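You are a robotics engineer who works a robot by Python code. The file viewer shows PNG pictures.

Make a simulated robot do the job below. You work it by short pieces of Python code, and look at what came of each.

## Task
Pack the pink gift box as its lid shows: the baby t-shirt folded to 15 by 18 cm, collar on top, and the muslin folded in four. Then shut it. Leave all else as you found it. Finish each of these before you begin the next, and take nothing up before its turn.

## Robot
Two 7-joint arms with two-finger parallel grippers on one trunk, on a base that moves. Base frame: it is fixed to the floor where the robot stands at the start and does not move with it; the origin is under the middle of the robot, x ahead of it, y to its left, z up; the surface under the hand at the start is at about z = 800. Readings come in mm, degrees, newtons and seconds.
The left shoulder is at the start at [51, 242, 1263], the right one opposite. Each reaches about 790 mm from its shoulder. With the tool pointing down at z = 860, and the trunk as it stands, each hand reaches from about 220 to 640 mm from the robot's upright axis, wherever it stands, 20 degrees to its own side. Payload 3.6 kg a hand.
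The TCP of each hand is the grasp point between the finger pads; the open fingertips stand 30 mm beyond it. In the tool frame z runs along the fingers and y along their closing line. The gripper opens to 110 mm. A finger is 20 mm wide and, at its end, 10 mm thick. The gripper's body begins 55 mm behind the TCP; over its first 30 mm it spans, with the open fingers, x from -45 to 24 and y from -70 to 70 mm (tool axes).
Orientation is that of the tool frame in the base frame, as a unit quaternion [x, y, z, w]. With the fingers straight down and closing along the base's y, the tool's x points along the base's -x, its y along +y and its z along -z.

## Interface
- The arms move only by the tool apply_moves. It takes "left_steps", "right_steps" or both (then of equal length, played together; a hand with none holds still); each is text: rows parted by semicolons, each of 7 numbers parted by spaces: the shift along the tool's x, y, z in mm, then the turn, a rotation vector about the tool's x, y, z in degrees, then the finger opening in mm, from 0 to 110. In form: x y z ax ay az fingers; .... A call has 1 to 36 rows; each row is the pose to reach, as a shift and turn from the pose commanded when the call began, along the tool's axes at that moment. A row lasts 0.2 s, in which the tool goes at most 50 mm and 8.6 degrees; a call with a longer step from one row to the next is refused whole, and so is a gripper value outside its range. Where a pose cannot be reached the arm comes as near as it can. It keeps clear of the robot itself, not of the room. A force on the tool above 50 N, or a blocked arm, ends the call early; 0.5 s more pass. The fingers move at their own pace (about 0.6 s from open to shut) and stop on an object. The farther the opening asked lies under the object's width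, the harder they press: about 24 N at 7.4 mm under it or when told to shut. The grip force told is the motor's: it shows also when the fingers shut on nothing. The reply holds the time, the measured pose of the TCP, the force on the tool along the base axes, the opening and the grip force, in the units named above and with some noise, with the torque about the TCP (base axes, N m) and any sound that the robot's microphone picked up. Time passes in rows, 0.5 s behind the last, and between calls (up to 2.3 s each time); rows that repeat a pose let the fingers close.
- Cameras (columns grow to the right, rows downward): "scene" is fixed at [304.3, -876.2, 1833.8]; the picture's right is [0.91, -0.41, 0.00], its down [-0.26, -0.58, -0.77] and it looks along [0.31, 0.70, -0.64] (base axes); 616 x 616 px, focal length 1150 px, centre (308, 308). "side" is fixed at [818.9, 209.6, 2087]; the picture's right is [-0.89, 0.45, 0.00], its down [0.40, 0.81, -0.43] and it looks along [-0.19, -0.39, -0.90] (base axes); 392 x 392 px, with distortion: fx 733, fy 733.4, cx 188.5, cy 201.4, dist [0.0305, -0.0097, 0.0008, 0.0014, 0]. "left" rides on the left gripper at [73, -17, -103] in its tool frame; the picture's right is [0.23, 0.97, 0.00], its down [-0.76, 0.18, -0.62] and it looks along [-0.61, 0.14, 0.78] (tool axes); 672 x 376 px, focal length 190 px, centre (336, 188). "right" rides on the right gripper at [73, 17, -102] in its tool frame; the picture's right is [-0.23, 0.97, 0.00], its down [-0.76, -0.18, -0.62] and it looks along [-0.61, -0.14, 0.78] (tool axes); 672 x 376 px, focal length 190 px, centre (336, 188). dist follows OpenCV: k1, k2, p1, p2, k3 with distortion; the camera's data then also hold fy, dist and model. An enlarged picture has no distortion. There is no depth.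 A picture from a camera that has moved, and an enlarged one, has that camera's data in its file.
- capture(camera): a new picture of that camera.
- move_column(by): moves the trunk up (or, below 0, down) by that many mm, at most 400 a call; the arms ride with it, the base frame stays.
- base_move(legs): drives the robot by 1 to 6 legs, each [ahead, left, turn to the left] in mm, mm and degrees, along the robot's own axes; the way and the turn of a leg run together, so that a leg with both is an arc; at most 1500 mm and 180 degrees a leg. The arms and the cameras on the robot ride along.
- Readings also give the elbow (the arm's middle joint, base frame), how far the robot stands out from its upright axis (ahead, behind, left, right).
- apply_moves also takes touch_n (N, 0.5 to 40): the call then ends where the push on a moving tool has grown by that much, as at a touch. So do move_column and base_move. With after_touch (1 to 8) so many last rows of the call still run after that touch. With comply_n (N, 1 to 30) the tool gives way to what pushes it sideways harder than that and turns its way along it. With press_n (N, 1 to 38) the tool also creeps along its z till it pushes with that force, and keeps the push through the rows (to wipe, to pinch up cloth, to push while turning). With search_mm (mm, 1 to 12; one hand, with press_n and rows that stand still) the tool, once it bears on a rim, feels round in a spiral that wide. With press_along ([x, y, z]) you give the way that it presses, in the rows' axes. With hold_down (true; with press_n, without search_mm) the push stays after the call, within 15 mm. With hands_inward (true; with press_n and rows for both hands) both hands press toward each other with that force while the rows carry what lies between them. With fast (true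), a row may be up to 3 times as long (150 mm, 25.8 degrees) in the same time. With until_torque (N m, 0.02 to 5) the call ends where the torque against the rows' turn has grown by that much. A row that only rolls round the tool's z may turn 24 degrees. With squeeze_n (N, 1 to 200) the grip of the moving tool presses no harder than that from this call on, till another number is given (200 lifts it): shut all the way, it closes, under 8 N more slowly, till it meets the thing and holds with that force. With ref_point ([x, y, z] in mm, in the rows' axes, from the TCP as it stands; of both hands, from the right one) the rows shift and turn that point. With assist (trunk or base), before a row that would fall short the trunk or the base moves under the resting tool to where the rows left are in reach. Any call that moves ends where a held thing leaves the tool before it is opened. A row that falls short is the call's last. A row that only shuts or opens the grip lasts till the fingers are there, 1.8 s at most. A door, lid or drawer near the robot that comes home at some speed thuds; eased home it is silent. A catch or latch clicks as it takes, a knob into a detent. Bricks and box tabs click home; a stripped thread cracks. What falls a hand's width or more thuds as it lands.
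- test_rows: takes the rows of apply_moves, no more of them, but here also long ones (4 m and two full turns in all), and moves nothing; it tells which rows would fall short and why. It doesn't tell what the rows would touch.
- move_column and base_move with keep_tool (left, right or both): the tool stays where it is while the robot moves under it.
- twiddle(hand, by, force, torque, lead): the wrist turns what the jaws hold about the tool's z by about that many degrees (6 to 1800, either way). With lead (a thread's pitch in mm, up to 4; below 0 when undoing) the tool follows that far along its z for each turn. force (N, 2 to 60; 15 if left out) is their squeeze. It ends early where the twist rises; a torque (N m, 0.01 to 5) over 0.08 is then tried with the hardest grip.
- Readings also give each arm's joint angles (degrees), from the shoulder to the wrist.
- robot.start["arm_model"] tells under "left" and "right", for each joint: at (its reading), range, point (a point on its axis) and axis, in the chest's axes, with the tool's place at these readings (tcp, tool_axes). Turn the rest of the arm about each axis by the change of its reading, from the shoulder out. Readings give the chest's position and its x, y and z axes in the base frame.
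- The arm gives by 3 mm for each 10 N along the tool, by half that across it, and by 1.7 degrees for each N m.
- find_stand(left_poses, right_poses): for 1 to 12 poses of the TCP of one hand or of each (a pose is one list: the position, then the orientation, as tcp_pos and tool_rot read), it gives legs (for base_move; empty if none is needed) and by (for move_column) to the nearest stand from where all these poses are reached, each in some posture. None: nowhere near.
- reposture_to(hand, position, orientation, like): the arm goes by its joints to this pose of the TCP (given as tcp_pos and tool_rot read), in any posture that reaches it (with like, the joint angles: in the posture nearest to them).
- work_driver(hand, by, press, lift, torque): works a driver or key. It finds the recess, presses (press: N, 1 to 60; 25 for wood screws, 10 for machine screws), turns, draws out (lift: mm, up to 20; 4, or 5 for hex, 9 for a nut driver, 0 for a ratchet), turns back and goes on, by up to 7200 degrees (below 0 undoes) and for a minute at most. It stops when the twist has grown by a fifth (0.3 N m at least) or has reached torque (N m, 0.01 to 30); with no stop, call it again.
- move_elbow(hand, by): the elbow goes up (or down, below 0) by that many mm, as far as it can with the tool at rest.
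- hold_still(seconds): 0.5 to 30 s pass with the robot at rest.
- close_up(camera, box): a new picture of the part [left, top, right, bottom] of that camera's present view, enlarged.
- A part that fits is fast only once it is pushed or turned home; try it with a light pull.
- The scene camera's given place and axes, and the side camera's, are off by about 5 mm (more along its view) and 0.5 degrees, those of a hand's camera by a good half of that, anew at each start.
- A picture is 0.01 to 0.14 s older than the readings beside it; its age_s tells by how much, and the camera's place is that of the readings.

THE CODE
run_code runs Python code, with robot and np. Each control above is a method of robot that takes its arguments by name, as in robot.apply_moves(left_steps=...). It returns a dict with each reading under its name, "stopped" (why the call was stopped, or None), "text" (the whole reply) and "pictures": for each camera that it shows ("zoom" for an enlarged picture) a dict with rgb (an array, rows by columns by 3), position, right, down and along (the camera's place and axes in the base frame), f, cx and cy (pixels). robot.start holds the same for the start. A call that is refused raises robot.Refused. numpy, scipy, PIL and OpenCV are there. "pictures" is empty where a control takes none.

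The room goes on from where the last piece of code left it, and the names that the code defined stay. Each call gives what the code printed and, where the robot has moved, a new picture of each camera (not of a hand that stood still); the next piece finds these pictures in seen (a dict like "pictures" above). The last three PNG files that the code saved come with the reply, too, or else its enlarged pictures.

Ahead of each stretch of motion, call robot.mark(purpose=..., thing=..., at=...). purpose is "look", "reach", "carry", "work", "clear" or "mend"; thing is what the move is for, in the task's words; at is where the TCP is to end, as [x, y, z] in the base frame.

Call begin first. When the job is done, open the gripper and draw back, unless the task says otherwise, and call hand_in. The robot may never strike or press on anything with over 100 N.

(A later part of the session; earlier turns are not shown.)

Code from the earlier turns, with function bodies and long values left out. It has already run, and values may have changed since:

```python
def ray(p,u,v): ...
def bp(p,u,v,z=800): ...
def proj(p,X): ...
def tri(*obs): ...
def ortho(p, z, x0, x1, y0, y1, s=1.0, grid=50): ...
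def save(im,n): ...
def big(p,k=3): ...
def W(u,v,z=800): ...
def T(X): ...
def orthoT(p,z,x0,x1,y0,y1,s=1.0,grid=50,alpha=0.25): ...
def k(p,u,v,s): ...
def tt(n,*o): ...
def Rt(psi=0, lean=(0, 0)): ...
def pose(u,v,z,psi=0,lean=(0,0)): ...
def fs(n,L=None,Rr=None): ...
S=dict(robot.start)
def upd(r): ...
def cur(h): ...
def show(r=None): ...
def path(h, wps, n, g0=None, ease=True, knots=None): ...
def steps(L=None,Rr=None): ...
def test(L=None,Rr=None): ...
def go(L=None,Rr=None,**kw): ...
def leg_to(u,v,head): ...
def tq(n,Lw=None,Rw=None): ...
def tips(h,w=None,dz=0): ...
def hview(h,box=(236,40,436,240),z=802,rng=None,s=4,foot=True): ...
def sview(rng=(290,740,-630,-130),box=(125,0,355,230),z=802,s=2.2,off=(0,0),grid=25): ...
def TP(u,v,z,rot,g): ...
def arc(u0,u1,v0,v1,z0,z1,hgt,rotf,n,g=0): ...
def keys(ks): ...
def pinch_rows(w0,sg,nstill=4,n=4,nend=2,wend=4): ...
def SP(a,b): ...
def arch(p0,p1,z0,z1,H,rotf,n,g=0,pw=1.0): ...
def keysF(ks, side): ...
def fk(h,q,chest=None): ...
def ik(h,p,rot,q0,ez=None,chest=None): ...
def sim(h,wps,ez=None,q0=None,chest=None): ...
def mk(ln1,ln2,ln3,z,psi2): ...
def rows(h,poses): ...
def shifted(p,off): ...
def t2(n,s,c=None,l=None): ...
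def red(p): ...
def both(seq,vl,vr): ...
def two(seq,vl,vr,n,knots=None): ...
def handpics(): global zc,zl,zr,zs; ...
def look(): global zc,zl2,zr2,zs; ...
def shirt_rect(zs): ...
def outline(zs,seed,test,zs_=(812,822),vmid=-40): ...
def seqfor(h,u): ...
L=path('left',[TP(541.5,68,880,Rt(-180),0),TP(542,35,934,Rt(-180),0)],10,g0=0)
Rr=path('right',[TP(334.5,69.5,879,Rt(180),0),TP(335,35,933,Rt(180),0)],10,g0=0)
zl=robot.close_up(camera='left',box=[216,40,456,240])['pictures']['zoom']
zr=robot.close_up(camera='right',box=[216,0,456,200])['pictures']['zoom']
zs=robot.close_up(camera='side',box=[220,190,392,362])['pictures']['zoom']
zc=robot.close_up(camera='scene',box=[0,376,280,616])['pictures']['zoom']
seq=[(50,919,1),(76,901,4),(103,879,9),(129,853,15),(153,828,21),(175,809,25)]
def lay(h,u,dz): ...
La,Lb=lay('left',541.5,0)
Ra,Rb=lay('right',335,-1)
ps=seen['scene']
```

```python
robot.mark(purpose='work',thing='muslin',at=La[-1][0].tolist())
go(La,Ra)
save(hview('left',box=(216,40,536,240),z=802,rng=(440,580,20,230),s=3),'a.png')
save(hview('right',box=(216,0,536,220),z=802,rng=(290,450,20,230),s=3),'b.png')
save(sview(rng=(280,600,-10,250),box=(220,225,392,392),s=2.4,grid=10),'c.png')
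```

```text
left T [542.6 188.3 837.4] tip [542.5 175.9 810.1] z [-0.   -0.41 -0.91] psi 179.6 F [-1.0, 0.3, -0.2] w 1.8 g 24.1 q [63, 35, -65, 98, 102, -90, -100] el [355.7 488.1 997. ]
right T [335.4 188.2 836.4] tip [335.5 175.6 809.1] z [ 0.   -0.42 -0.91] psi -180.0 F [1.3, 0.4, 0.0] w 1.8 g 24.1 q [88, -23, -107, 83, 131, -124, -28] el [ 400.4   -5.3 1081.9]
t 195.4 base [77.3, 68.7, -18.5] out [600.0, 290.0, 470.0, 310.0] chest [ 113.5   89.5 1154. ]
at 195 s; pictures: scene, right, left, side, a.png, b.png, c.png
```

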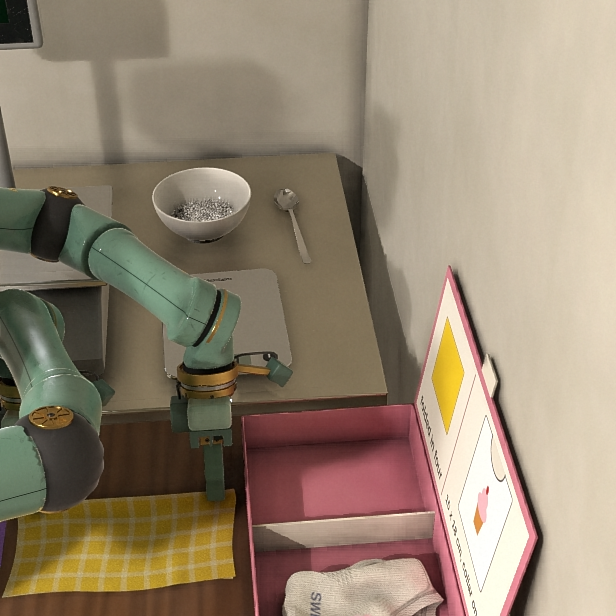

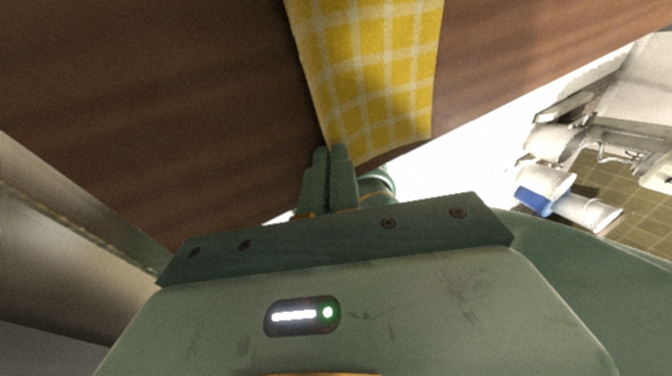

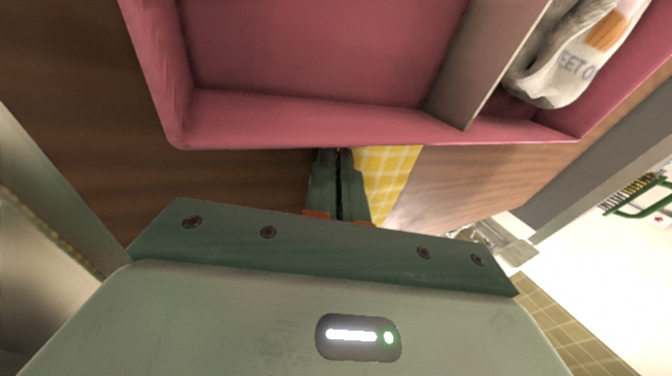

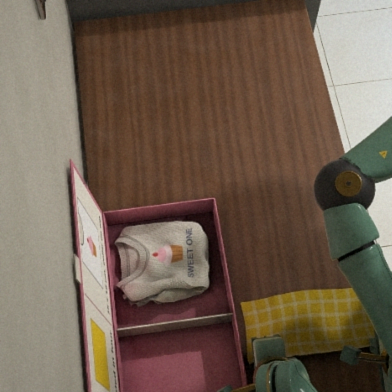

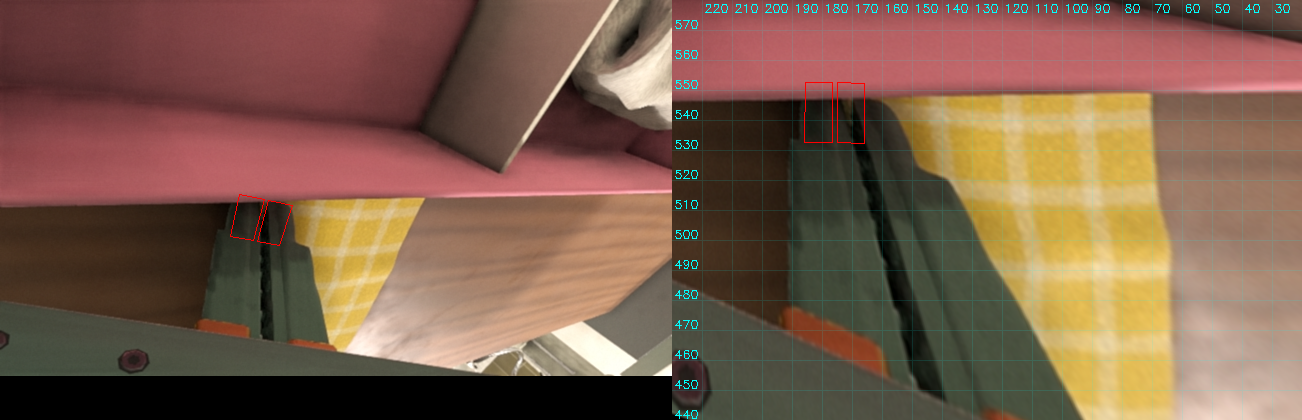

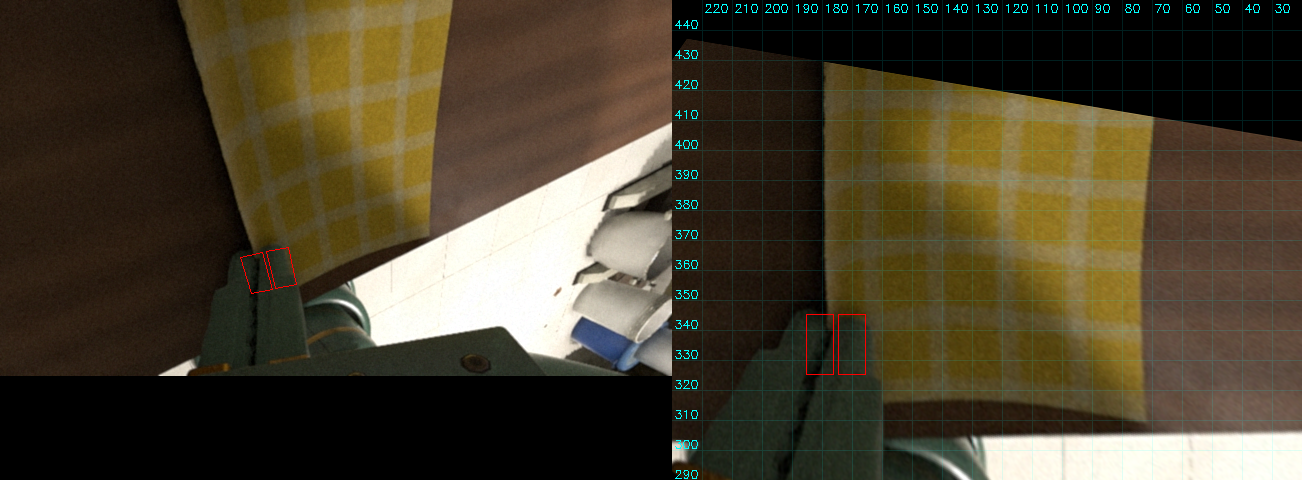

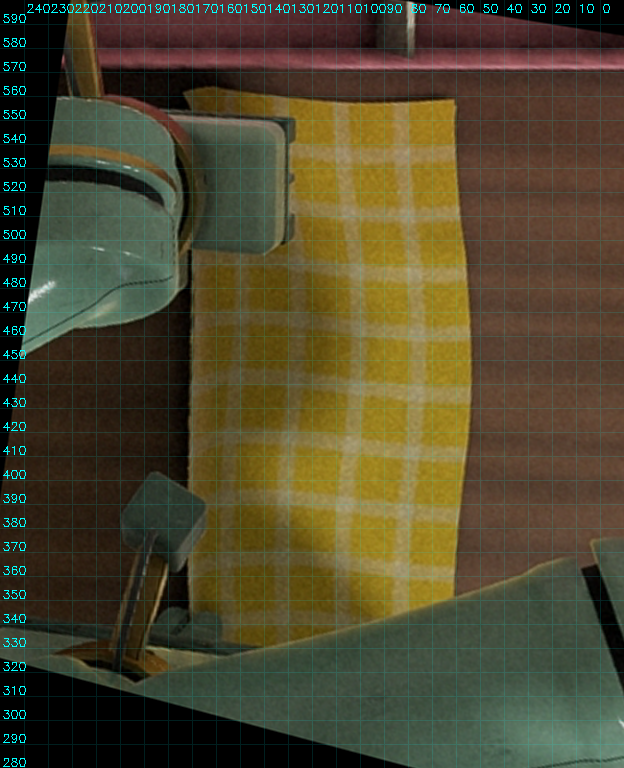

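```python
zc=robot.close_up(camera='scene',box=[130,480,250,600])['pictures']['zoom'];save(big(zc,2),'a.png')
zc2=robot.close_up(camera='scene',box=[0,490,126,616])['pictures']['zoom'];save(big(zc2,2),'b.png')
zr=robot.close_up(camera='right',box=[270,0,470,180])['pictures']['zoom'];save(big(zr,2),'c.png')
```

```text
at 195 s; pictures: a.png, b.png, c.png
```

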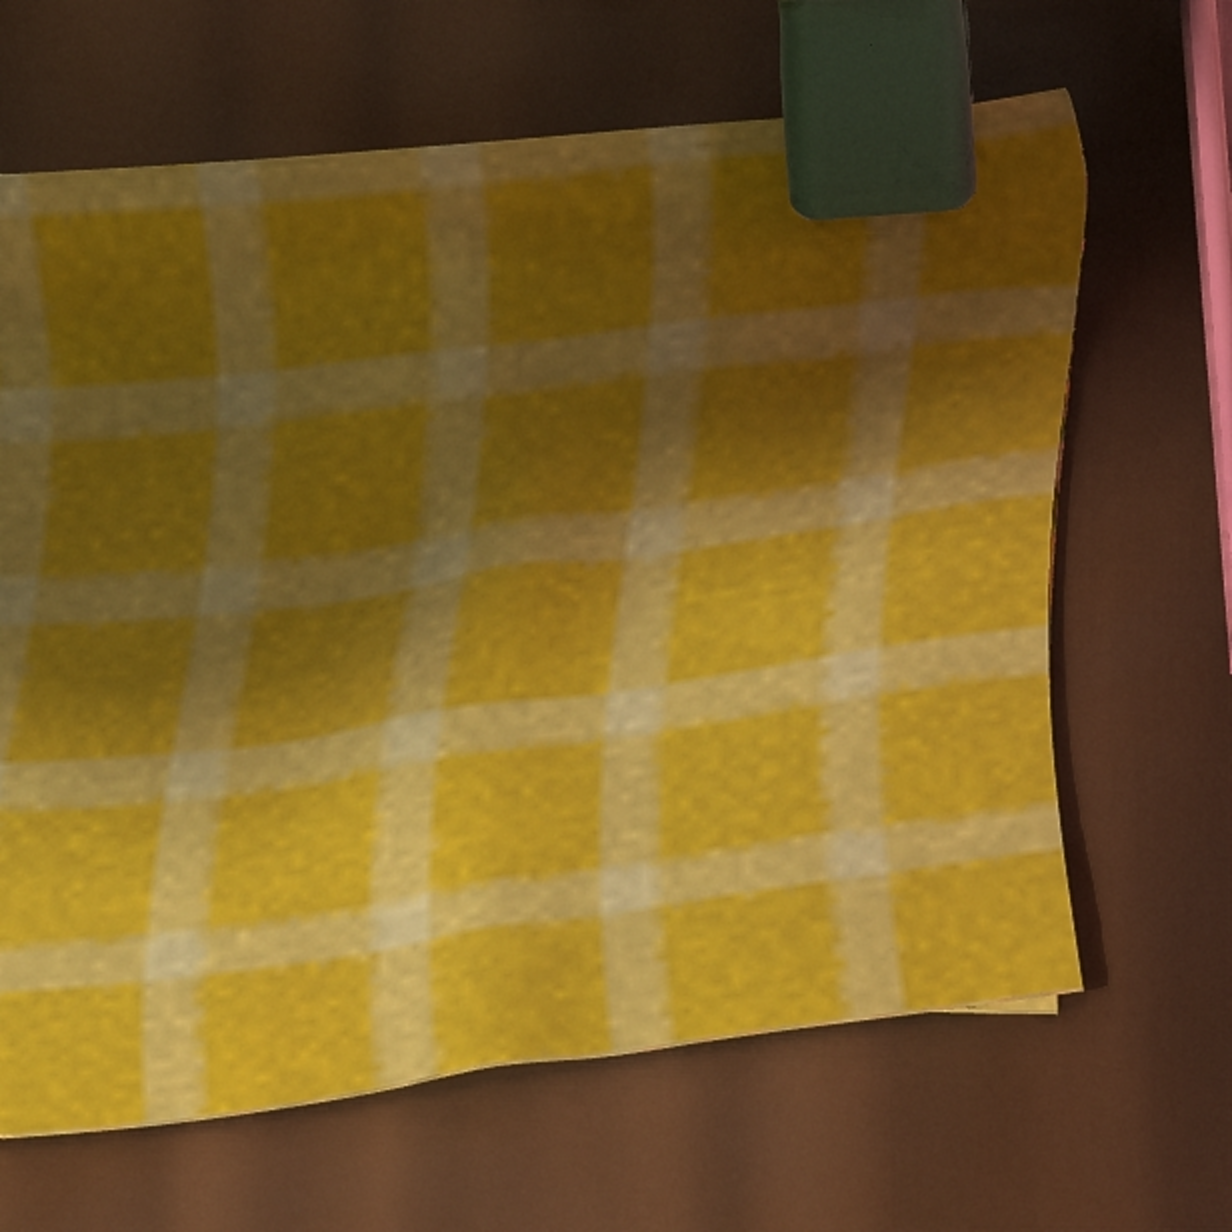

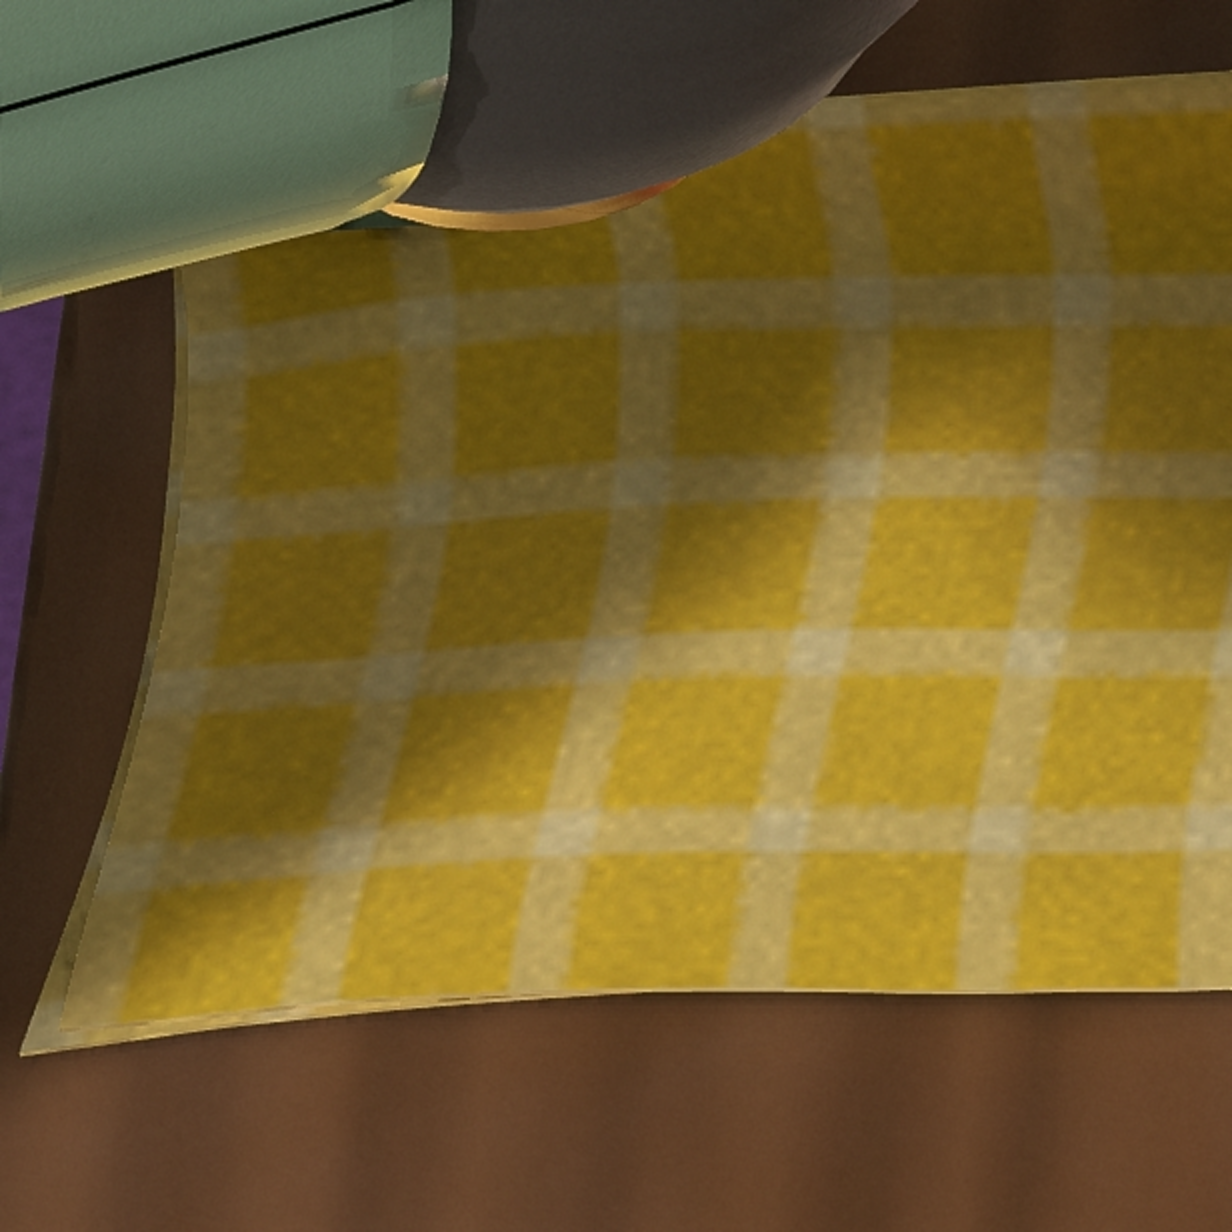

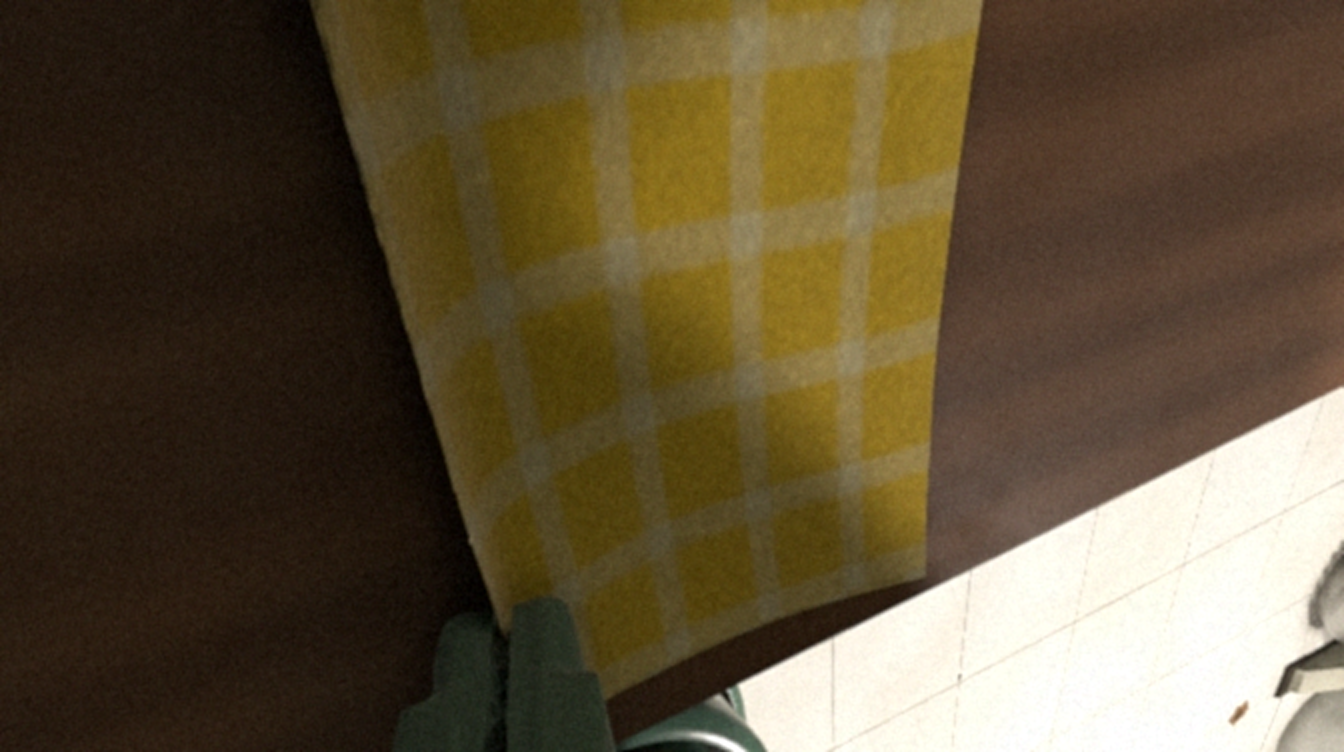

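```python
def rel(h,u,dz):
    ps_=-180 if h=='left' else 180
    return keys([(0,u,175,809+dz,ps_,0,25,0),(1,u,176,811+dz,ps_,0,25,16),(1,u,178,812+dz,ps_,0,24,16),(2,u,190,818+dz,ps_,0,19,16),(2,u,195,840+dz,ps_,0,11,20)])
Lb=rel('left',541.5,0);Rb=rel('right',335,-1)
r=test(Lb,Rb)
robot.mark(purpose='clear',thing='muslin',at=Lb[-1][0].tolist())
go(Lb,Rb)
save(sview(rng=(280,600,-10,250),box=(220,225,392,392),s=2.4,grid=10),'c.png')
zc=robot.close_up(camera='scene',box=[0,440,260,616])['pictures']['zoom'];save(big(zc,2),'a.png')
```

```text
TEST: every row is in reach
left T [541.7 201.  868.4] tip [541.9 195.1 839. ] z [ 0.   -0.2  -0.98] psi -179.7 F [0.2, 0.1, -0.5] w 18.9 g 0.0 q [74, 33, -72, 100, 106, -104, -85] el [ 382.9  479.4 1035.1]
right T [335.3 201.2 867.8] tip [335.2 195.5 838.3] z [-0.   -0.19 -0.98] psi 180.0 F [-0.3, 0.5, -0.1] w 18.9 g 0.0 q [88, -16, -99, 95, 121, -118, -28] el [ 416.9  -38.8 1082. ]
t 197.2 base [77.3, 68.7, -18.5] out [590.0, 290.0, 460.0, 310.0] chest [ 113.6   89.9 1153.9]
at 197 s; pictures: scene, right, left, side, c.png, a.png
```

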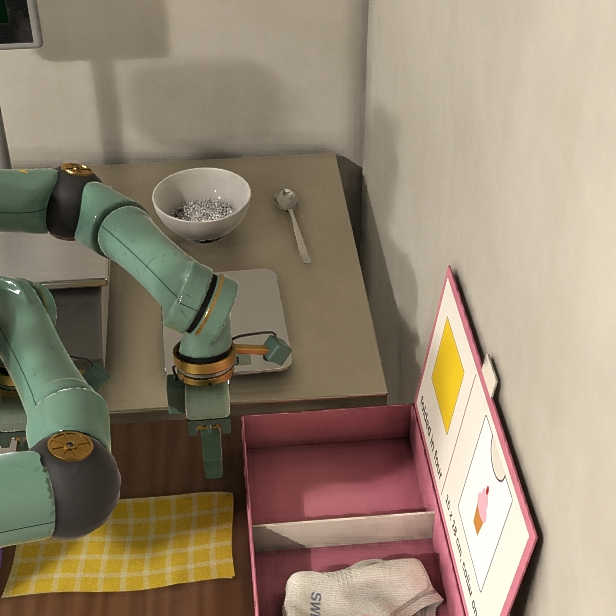

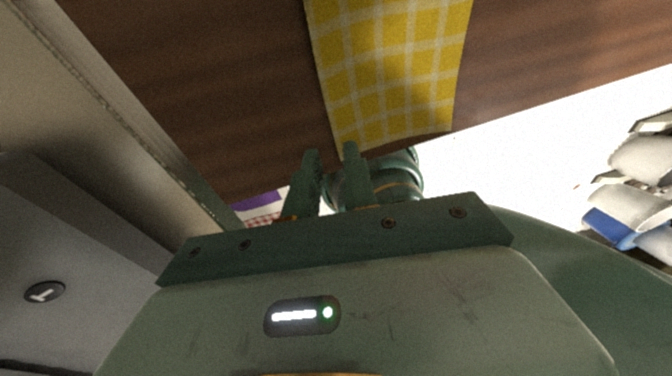

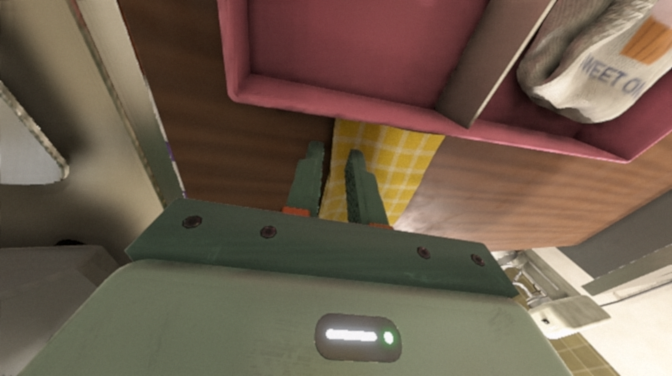

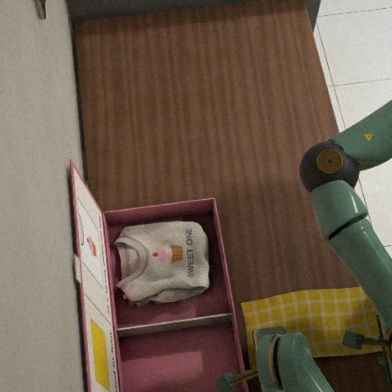

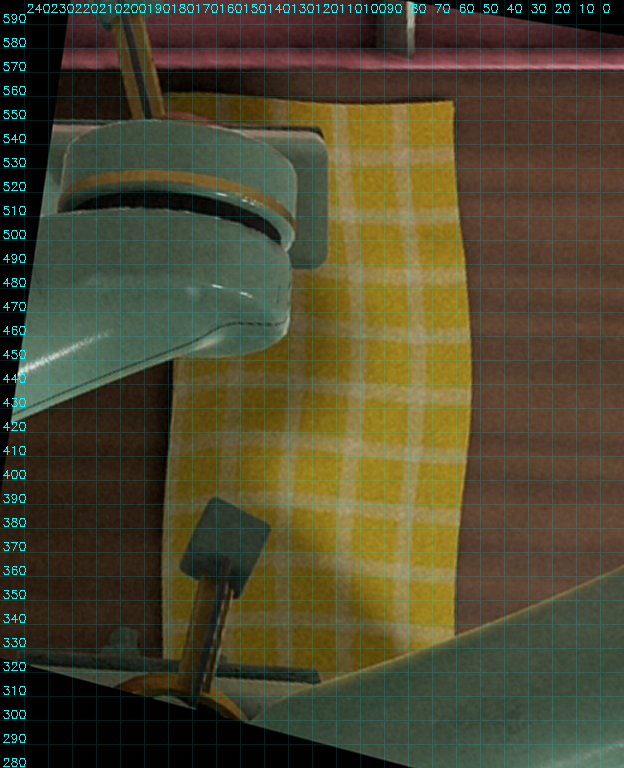

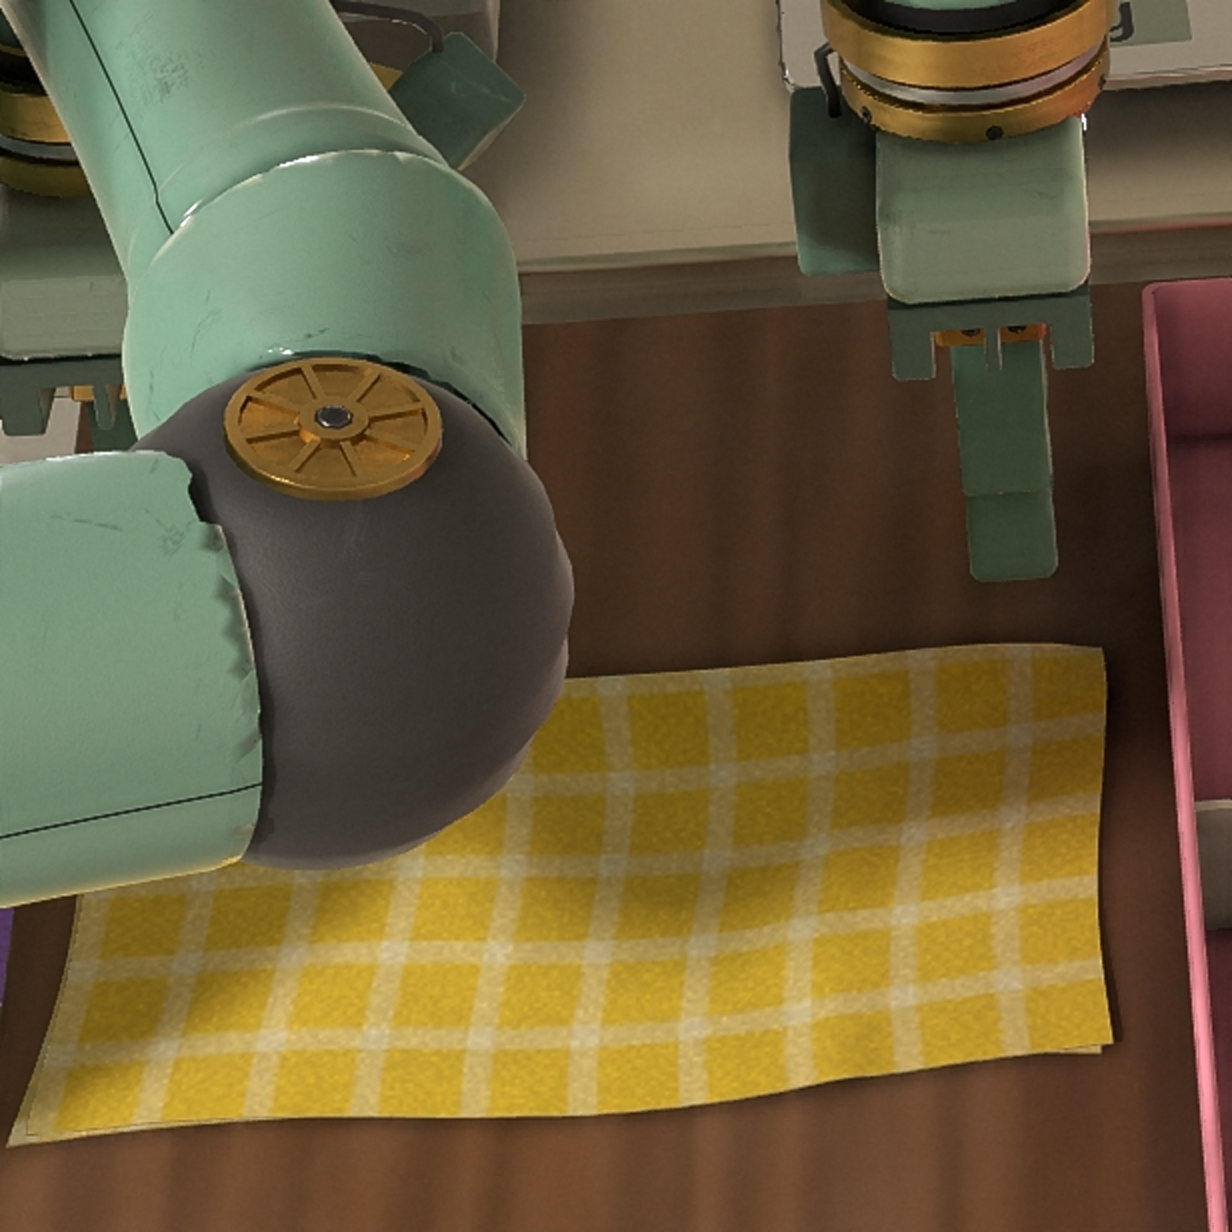

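```python
L=path('left',[TP(528,204,848,Rt(-138,(0,5)),25),TP(480,194,842,Rt(-103),29),TP(436,175,826,Rt(-90),31)],15,g0=20,knots=[0.45,0.8,1])
Rr=path('right',[TP(338,112,848,Rt(138,(0,5)),25),TP(385,66,842,Rt(103),29),TP(434,76,826,Rt(90),31)],15,g0=20,knots=[0.45,0.8,1])
r=test(L,Rr)
def bodypts(p,q):
    xs=np.linspace(-45,24,6);ys=np.linspace(-70,70,12)
    P=[[x,y,z] for x in xs for y in (-70,70) for z in (-55,-85)]+[[x,y,z] for x in (-45,24) for y in ys for z in (-55,-85)]+[[95,y,-105] for y in (-35,0,35)]
    return p+q.apply(P)
from scipy.spatial.distance import cdist
print([round(cdist(bodypts(a[0],a[1]),bodypts(b[0],b[1])).min()) for a,b in zip(L,Rr)])
if 'every row' in r['text']:
    robot.mark(purpose='reach',thing='muslin',at=L[-1][0].tolist())
    go(L,Rr)
    save(hview('left',box=(156,20,516,240),z=802,rng=(295,575,50,210),s=3),'a.png')
    save(hview('right',box=(156,20,516,240),z=802,rng=(295,575,40,200),s=3),'b.png')
```

```text
TEST: every row is in reach
[64, 61, 61, 66, 77, 85, 86, 75, 53, 40, 32, 25, 18, 13, 9]
left T [435.7 174.8 856.3] tip [435.8 174.8 826.3] z [ 0.  0. -1.] psi -90.2 F [0.2, -0.1, -0.4] w 30.9 g 0.1 q [92, 29, -101, 119, 105, -97, 31] el [ 414.3  457.1 1101.9]
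right T [433.9  75.  856.6] tip [433.9  74.9 826.6] z [-0. -0. -1.] psi 90.1 F [0.0, -0.1, 0.1] w 30.9 g 0.0 q [92, 16, -101, 110, 107, -96, 36] el [ 438.  -208.7 1103. ]
t 201.1 base [77.3, 68.7, -18.5] out [460.0, 290.0, 430.0, 360.0] chest [ 113.6   89.5 1153.9]
at 201 s; pictures: scene, right, left, side, a.png, b.png
```

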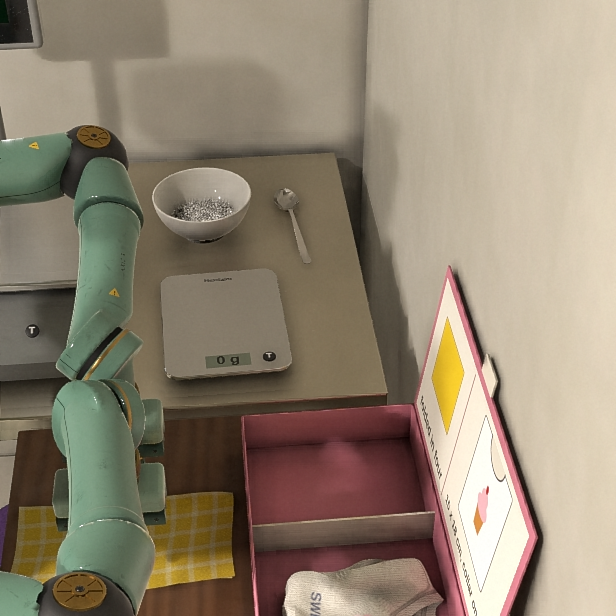

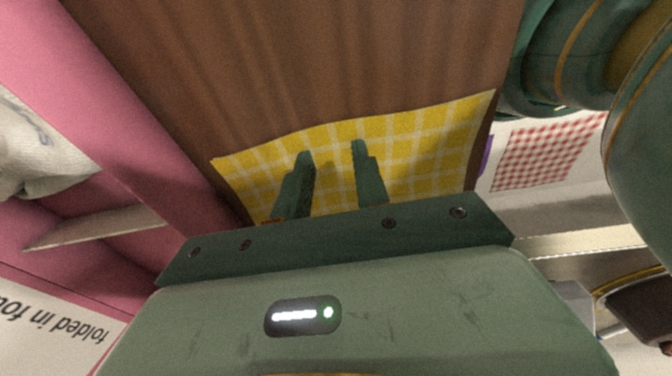

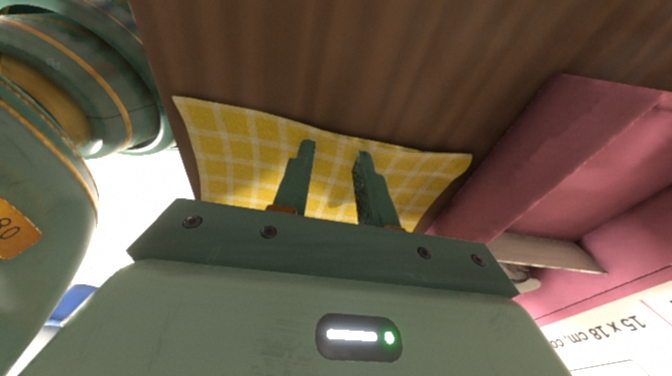

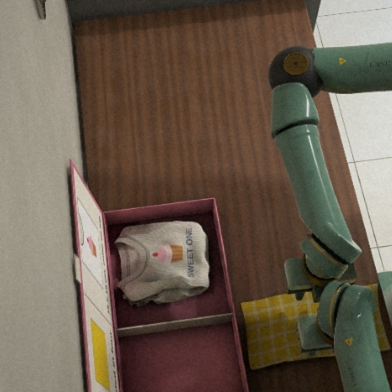

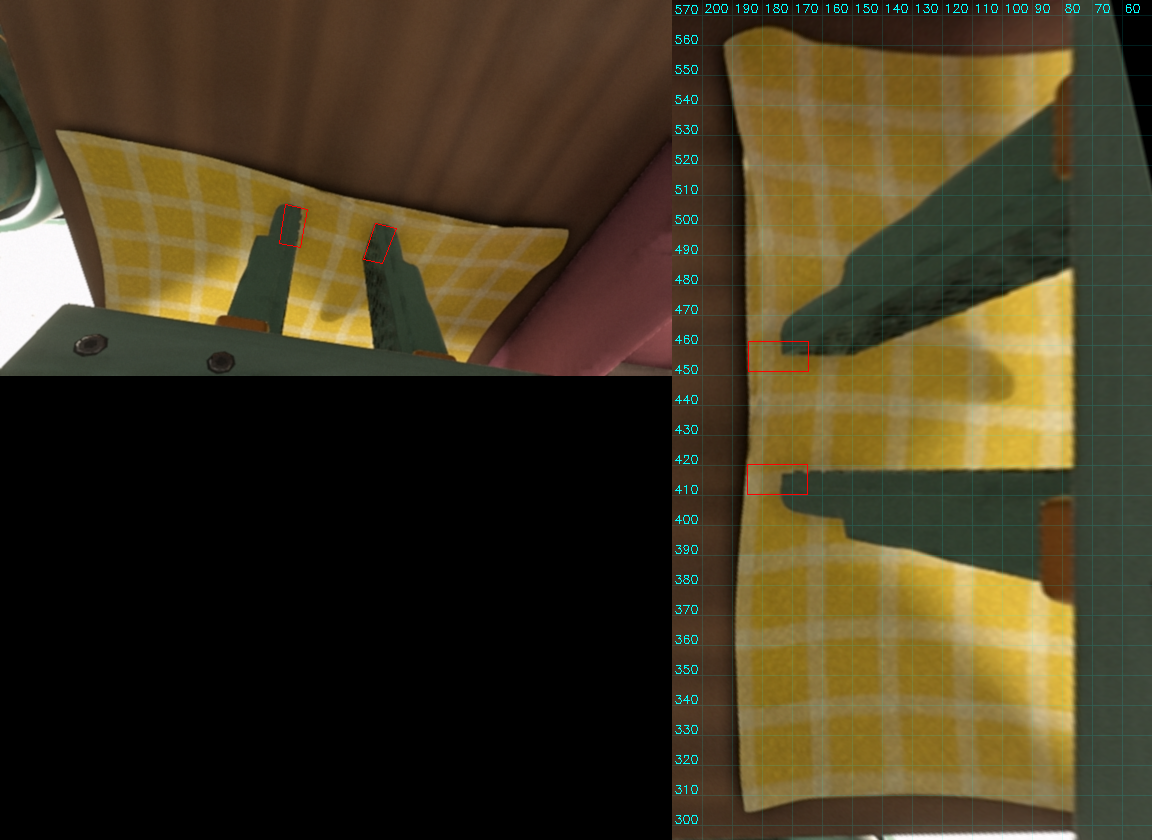

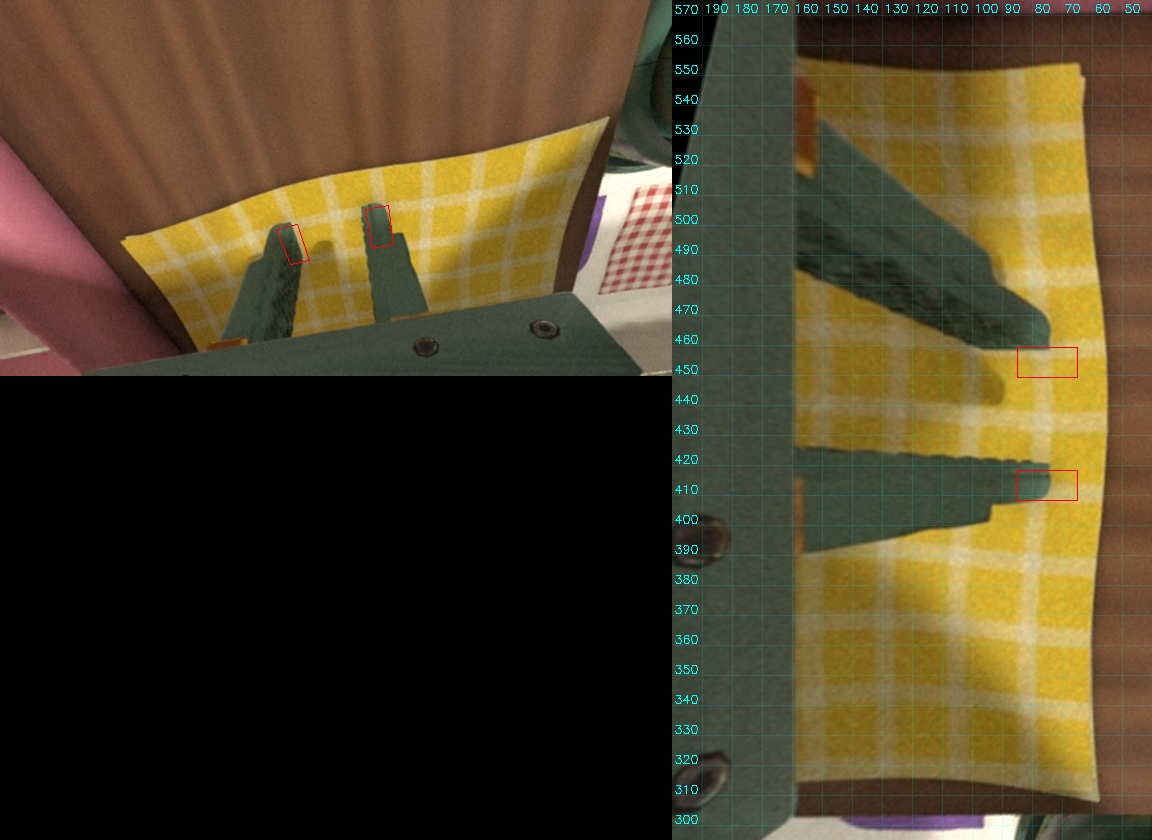

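```python
robot.mark(purpose='reach',thing='muslin',at=W(437.3,173,830).tolist())
L=path('left',[TP(437.3,173,804.5,Rt(-90),31)],3,g0=31)
Rr=path('right',[TP(430.3,75,804,Rt(90),31)],3,g0=31)
r=test(L,Rr)
go(L,Rr)
pr_=pinch_rows(31,0,nstill=4,n=5,nend=2)
r=upd(robot.apply_moves(left_steps=pr_,right_steps=pr_,press_n=7));show(r)
save(hview('left',box=(156,40,516,240),z=802,rng=(295,575,50,210),s=3),'a.png')
save(hview('right',box=(156,40,516,240),z=802,rng=(295,575,40,200),s=3),'b.png')
zc=robot.close_up(camera='scene',box=[0,440,260,616])['pictures']['zoom'];save(big(zc,2),'c.png')
```

```text
TEST: every row is in reach
left T [437.3 173.  834.6] tip [437.1 173.1 804.6] z [-0.01  0.   -1.  ] psi -90.1 F [0.2, -0.1, -0.3] w 30.9 g 0.0 q [89, 28, -102, 116, 102, -95, 29] el [ 413.1  454.5 1086.9]
right T [430.   75.6 834.3] tip [430.   75.5 804.3] z [-0. -0. -1.] psi 90.1 F [0.0, -0.2, 0.2] w 30.9 g 0.0 q [90, 15, -103, 109, 103, -95, 35] el [ 435.1 -206.6 1087. ]
t 202.2 base [77.3, 68.7, -18.5] out [460.0, 290.0, 430.0, 360.0] chest [ 113.5   89.3 1153.9]
left T [437.3 172.5 830.7] tip [437.3 172.5 800.7] z [ 0.  0. -1.] psi -90.1 F [0.4, 0.8, 6.0] w 3.6 g 2.9 q [88, 28, -102, 116, 101, -95, 29] el [ 412.4  453.5 1083.9]
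right T [430.3  76.  828.8] tip [430.4  76.  798.8] z [ 0.  0. -1.] psi 89.7 F [-0.8, -0.8, 6.1] w 2.4 g 3.1 q [89, 15, -103, 109, 102, -94, 35] el [ 434.1 -207.  1083. ]
t 209.7 base [77.3, 68.7, -18.5] out [460.0, 290.0, 430.0, 360.0] chest [ 112.6   89.3 1154.1]
at 210 s; pictures: scene, right, left, side, a.png, b.png, c.png
```

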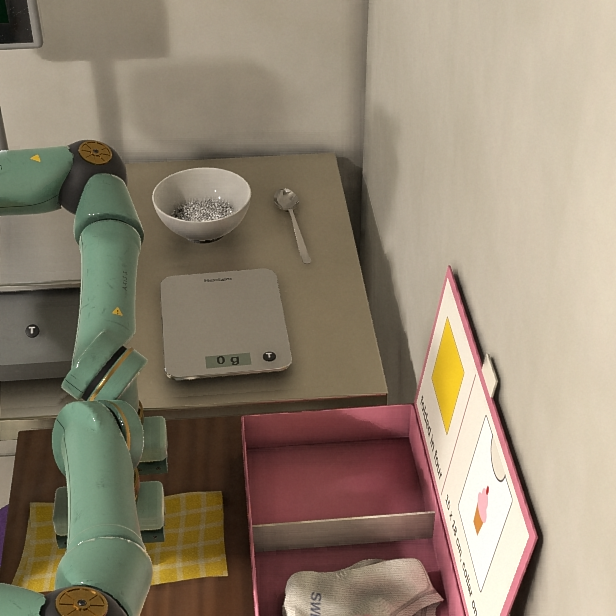

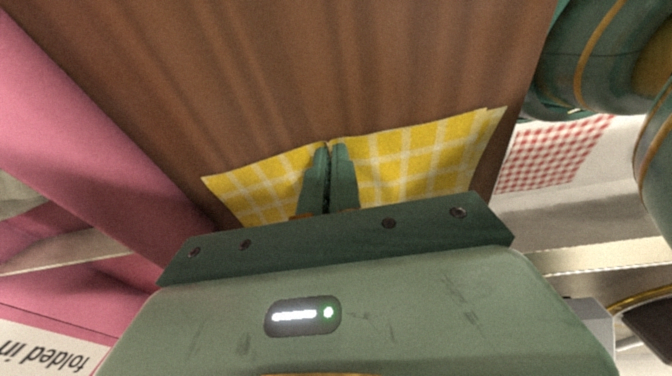

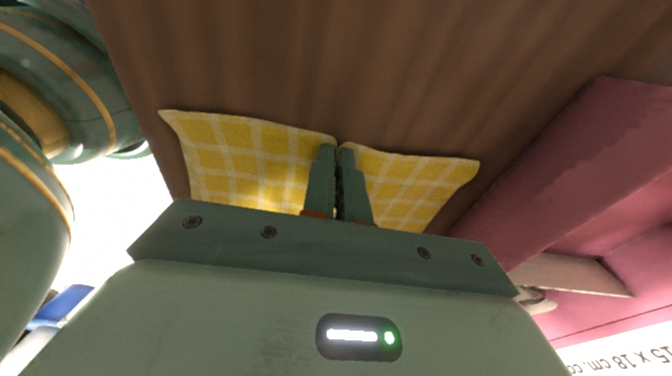

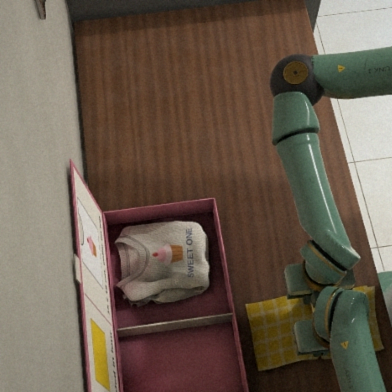

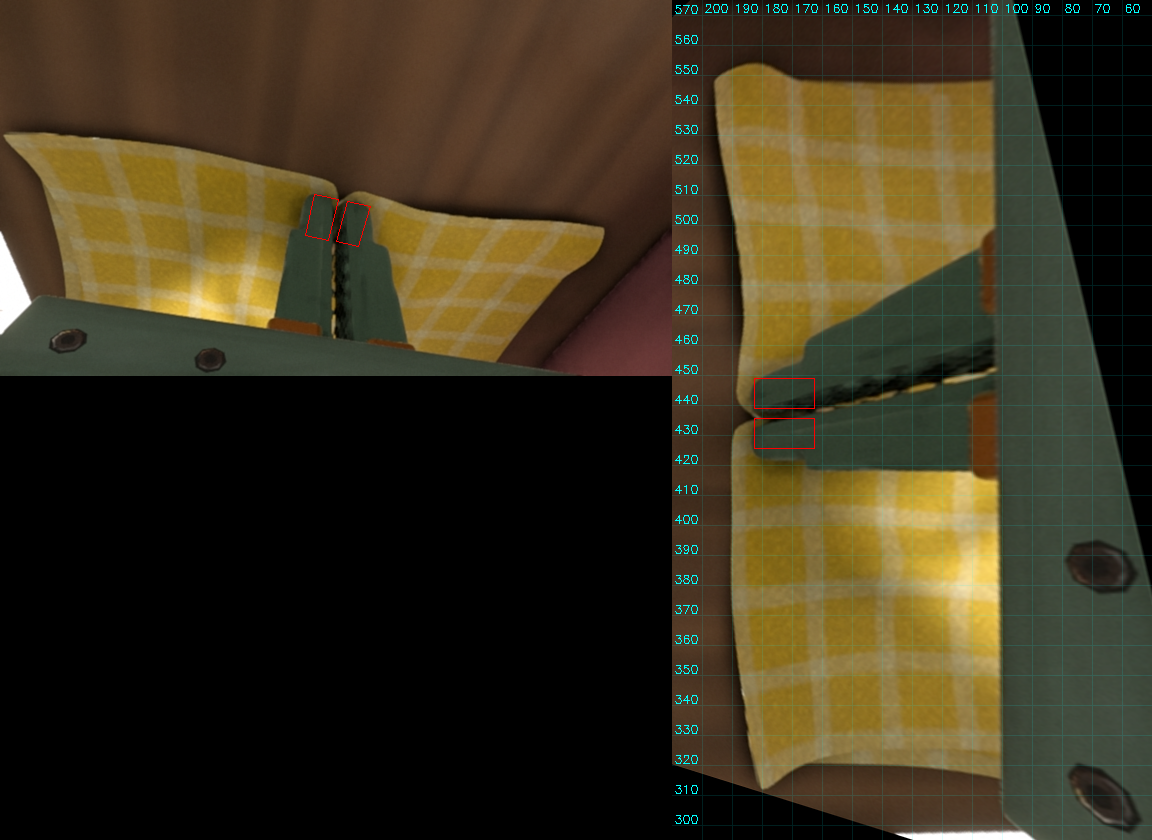

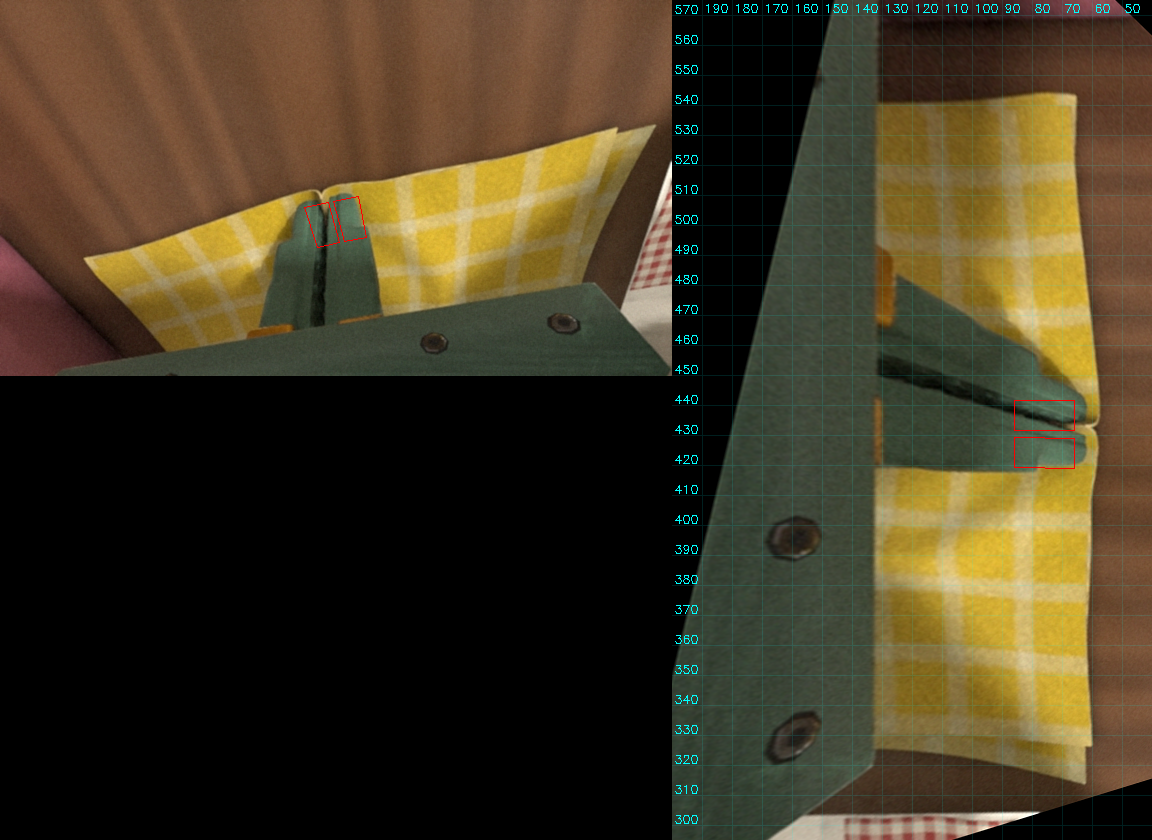

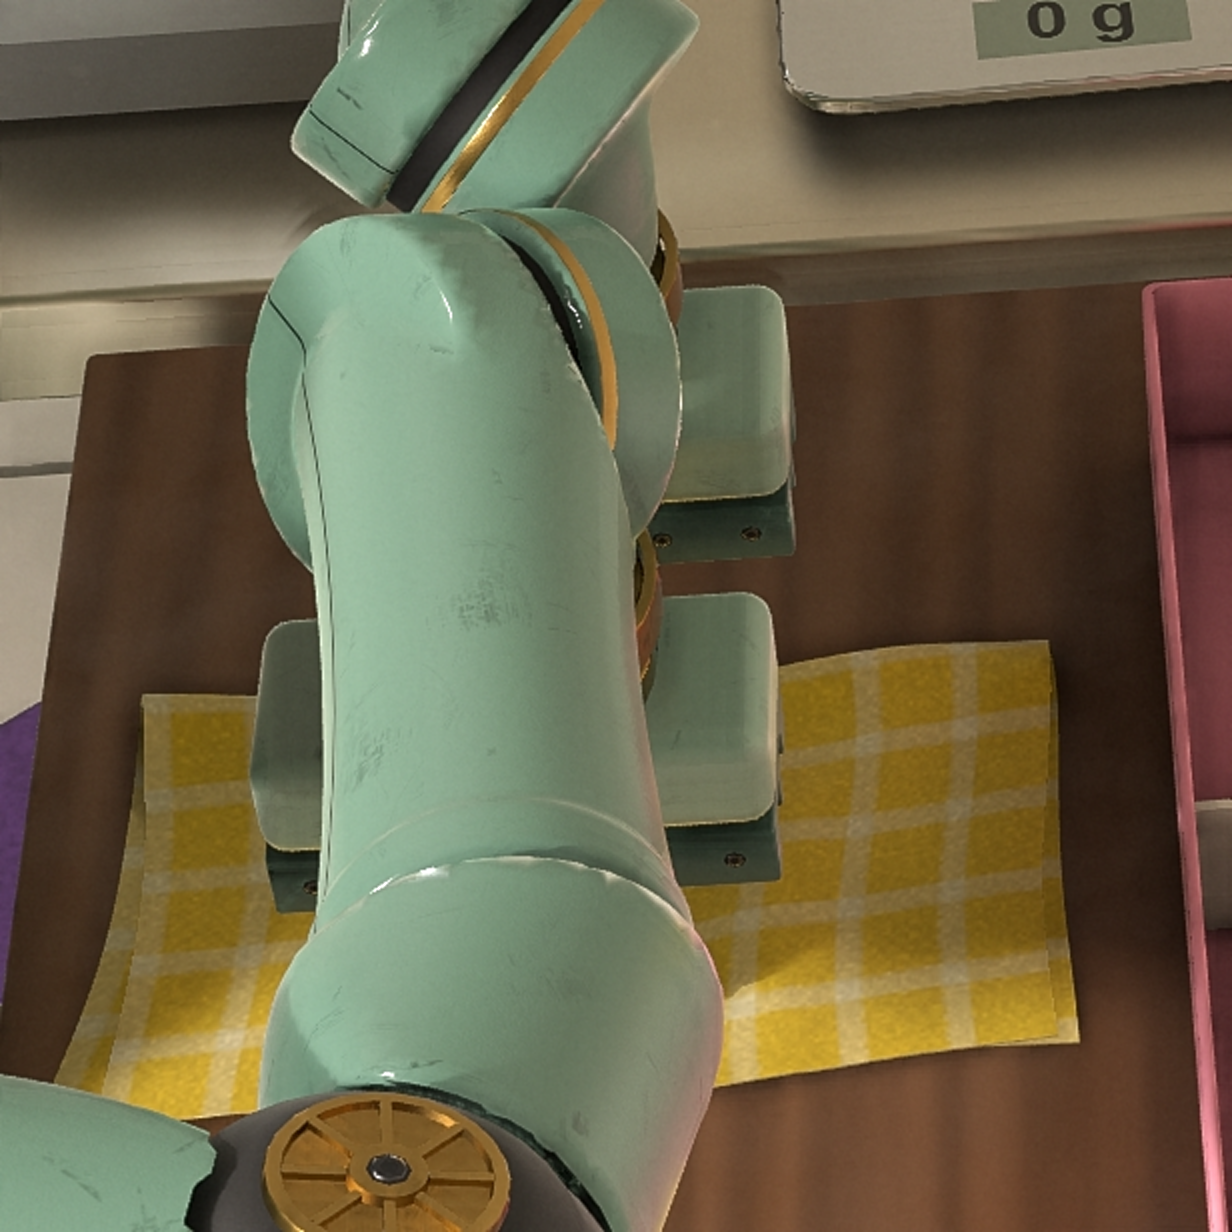

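```python
zr=robot.close_up(camera='right',box=[295,115,365,175])['pictures']['zoom'];save(big(zr,2),'a.png')
zl=robot.close_up(camera='left',box=[302,115,372,175])['pictures']['zoom'];save(big(zl,2),'b.png')
zs=robot.close_up(camera='side',box=[240,270,392,392])['pictures']['zoom'];save(big(zs,2),'c.png')
print(S['text'])
```

```text
time_s: 209.7
left_tcp_pos: [469.4, 24.8, 830.7]
left_tool_rot: [0.812, 0.584, 0.001, 0.0]
left_force: [0.4, 0.8, 6.0]
left_mean force: [0.19, 0.7, 6.51]
left_ft_torque: [0.08, 0.03, 0.01]
left_grip_width: 3.6
left_gripper_force: 2.9
left_joint angles: [88.2, 28.2, -102.1, 116.0, 100.9, -94.7, 29.1]
left_elbow: [535.0, 299.2, 1083.9]
right_tcp_pos: [432.2, -64.5, 828.8]
right_tool_rot: [-0.582, 0.813, 0.0, 0.001]
right_force: [-0.8, -0.8, 6.1]
right_mean force: [0.02, -0.38, 6.46]
right_ft_torque: [-0.05, 0.09, 0.0]
right_grip_width: 2.4
right_gripper_force: 3.1
right_joint angles: [88.8, 15.3, -103.0, 108.8, 102.3, -94.2, 35.0]
right_elbow: [346.0, -334.1, 1083.0]
left joints allow a turn about the tool's z of: [170.0, -140.0]
right joints allow a turn about the tool's z of: [140.0, -170.0]
trunk travel left (down, up): [-268.0, 496.0]
robot x, y, heading: [77.3, 68.7, -18.5]
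stands out: [460.0, 290.0, 430.0, 360.0]
chest position: [135.1, 49.0, 1154.1]
chest axes: [[0.9336, -0.3107, -0.1783], [0.3157, 0.9488, 0.0], [0.1692, -0.0563, 0.984]]
at 210 s; pictures: a.png, b.png, c.png
```

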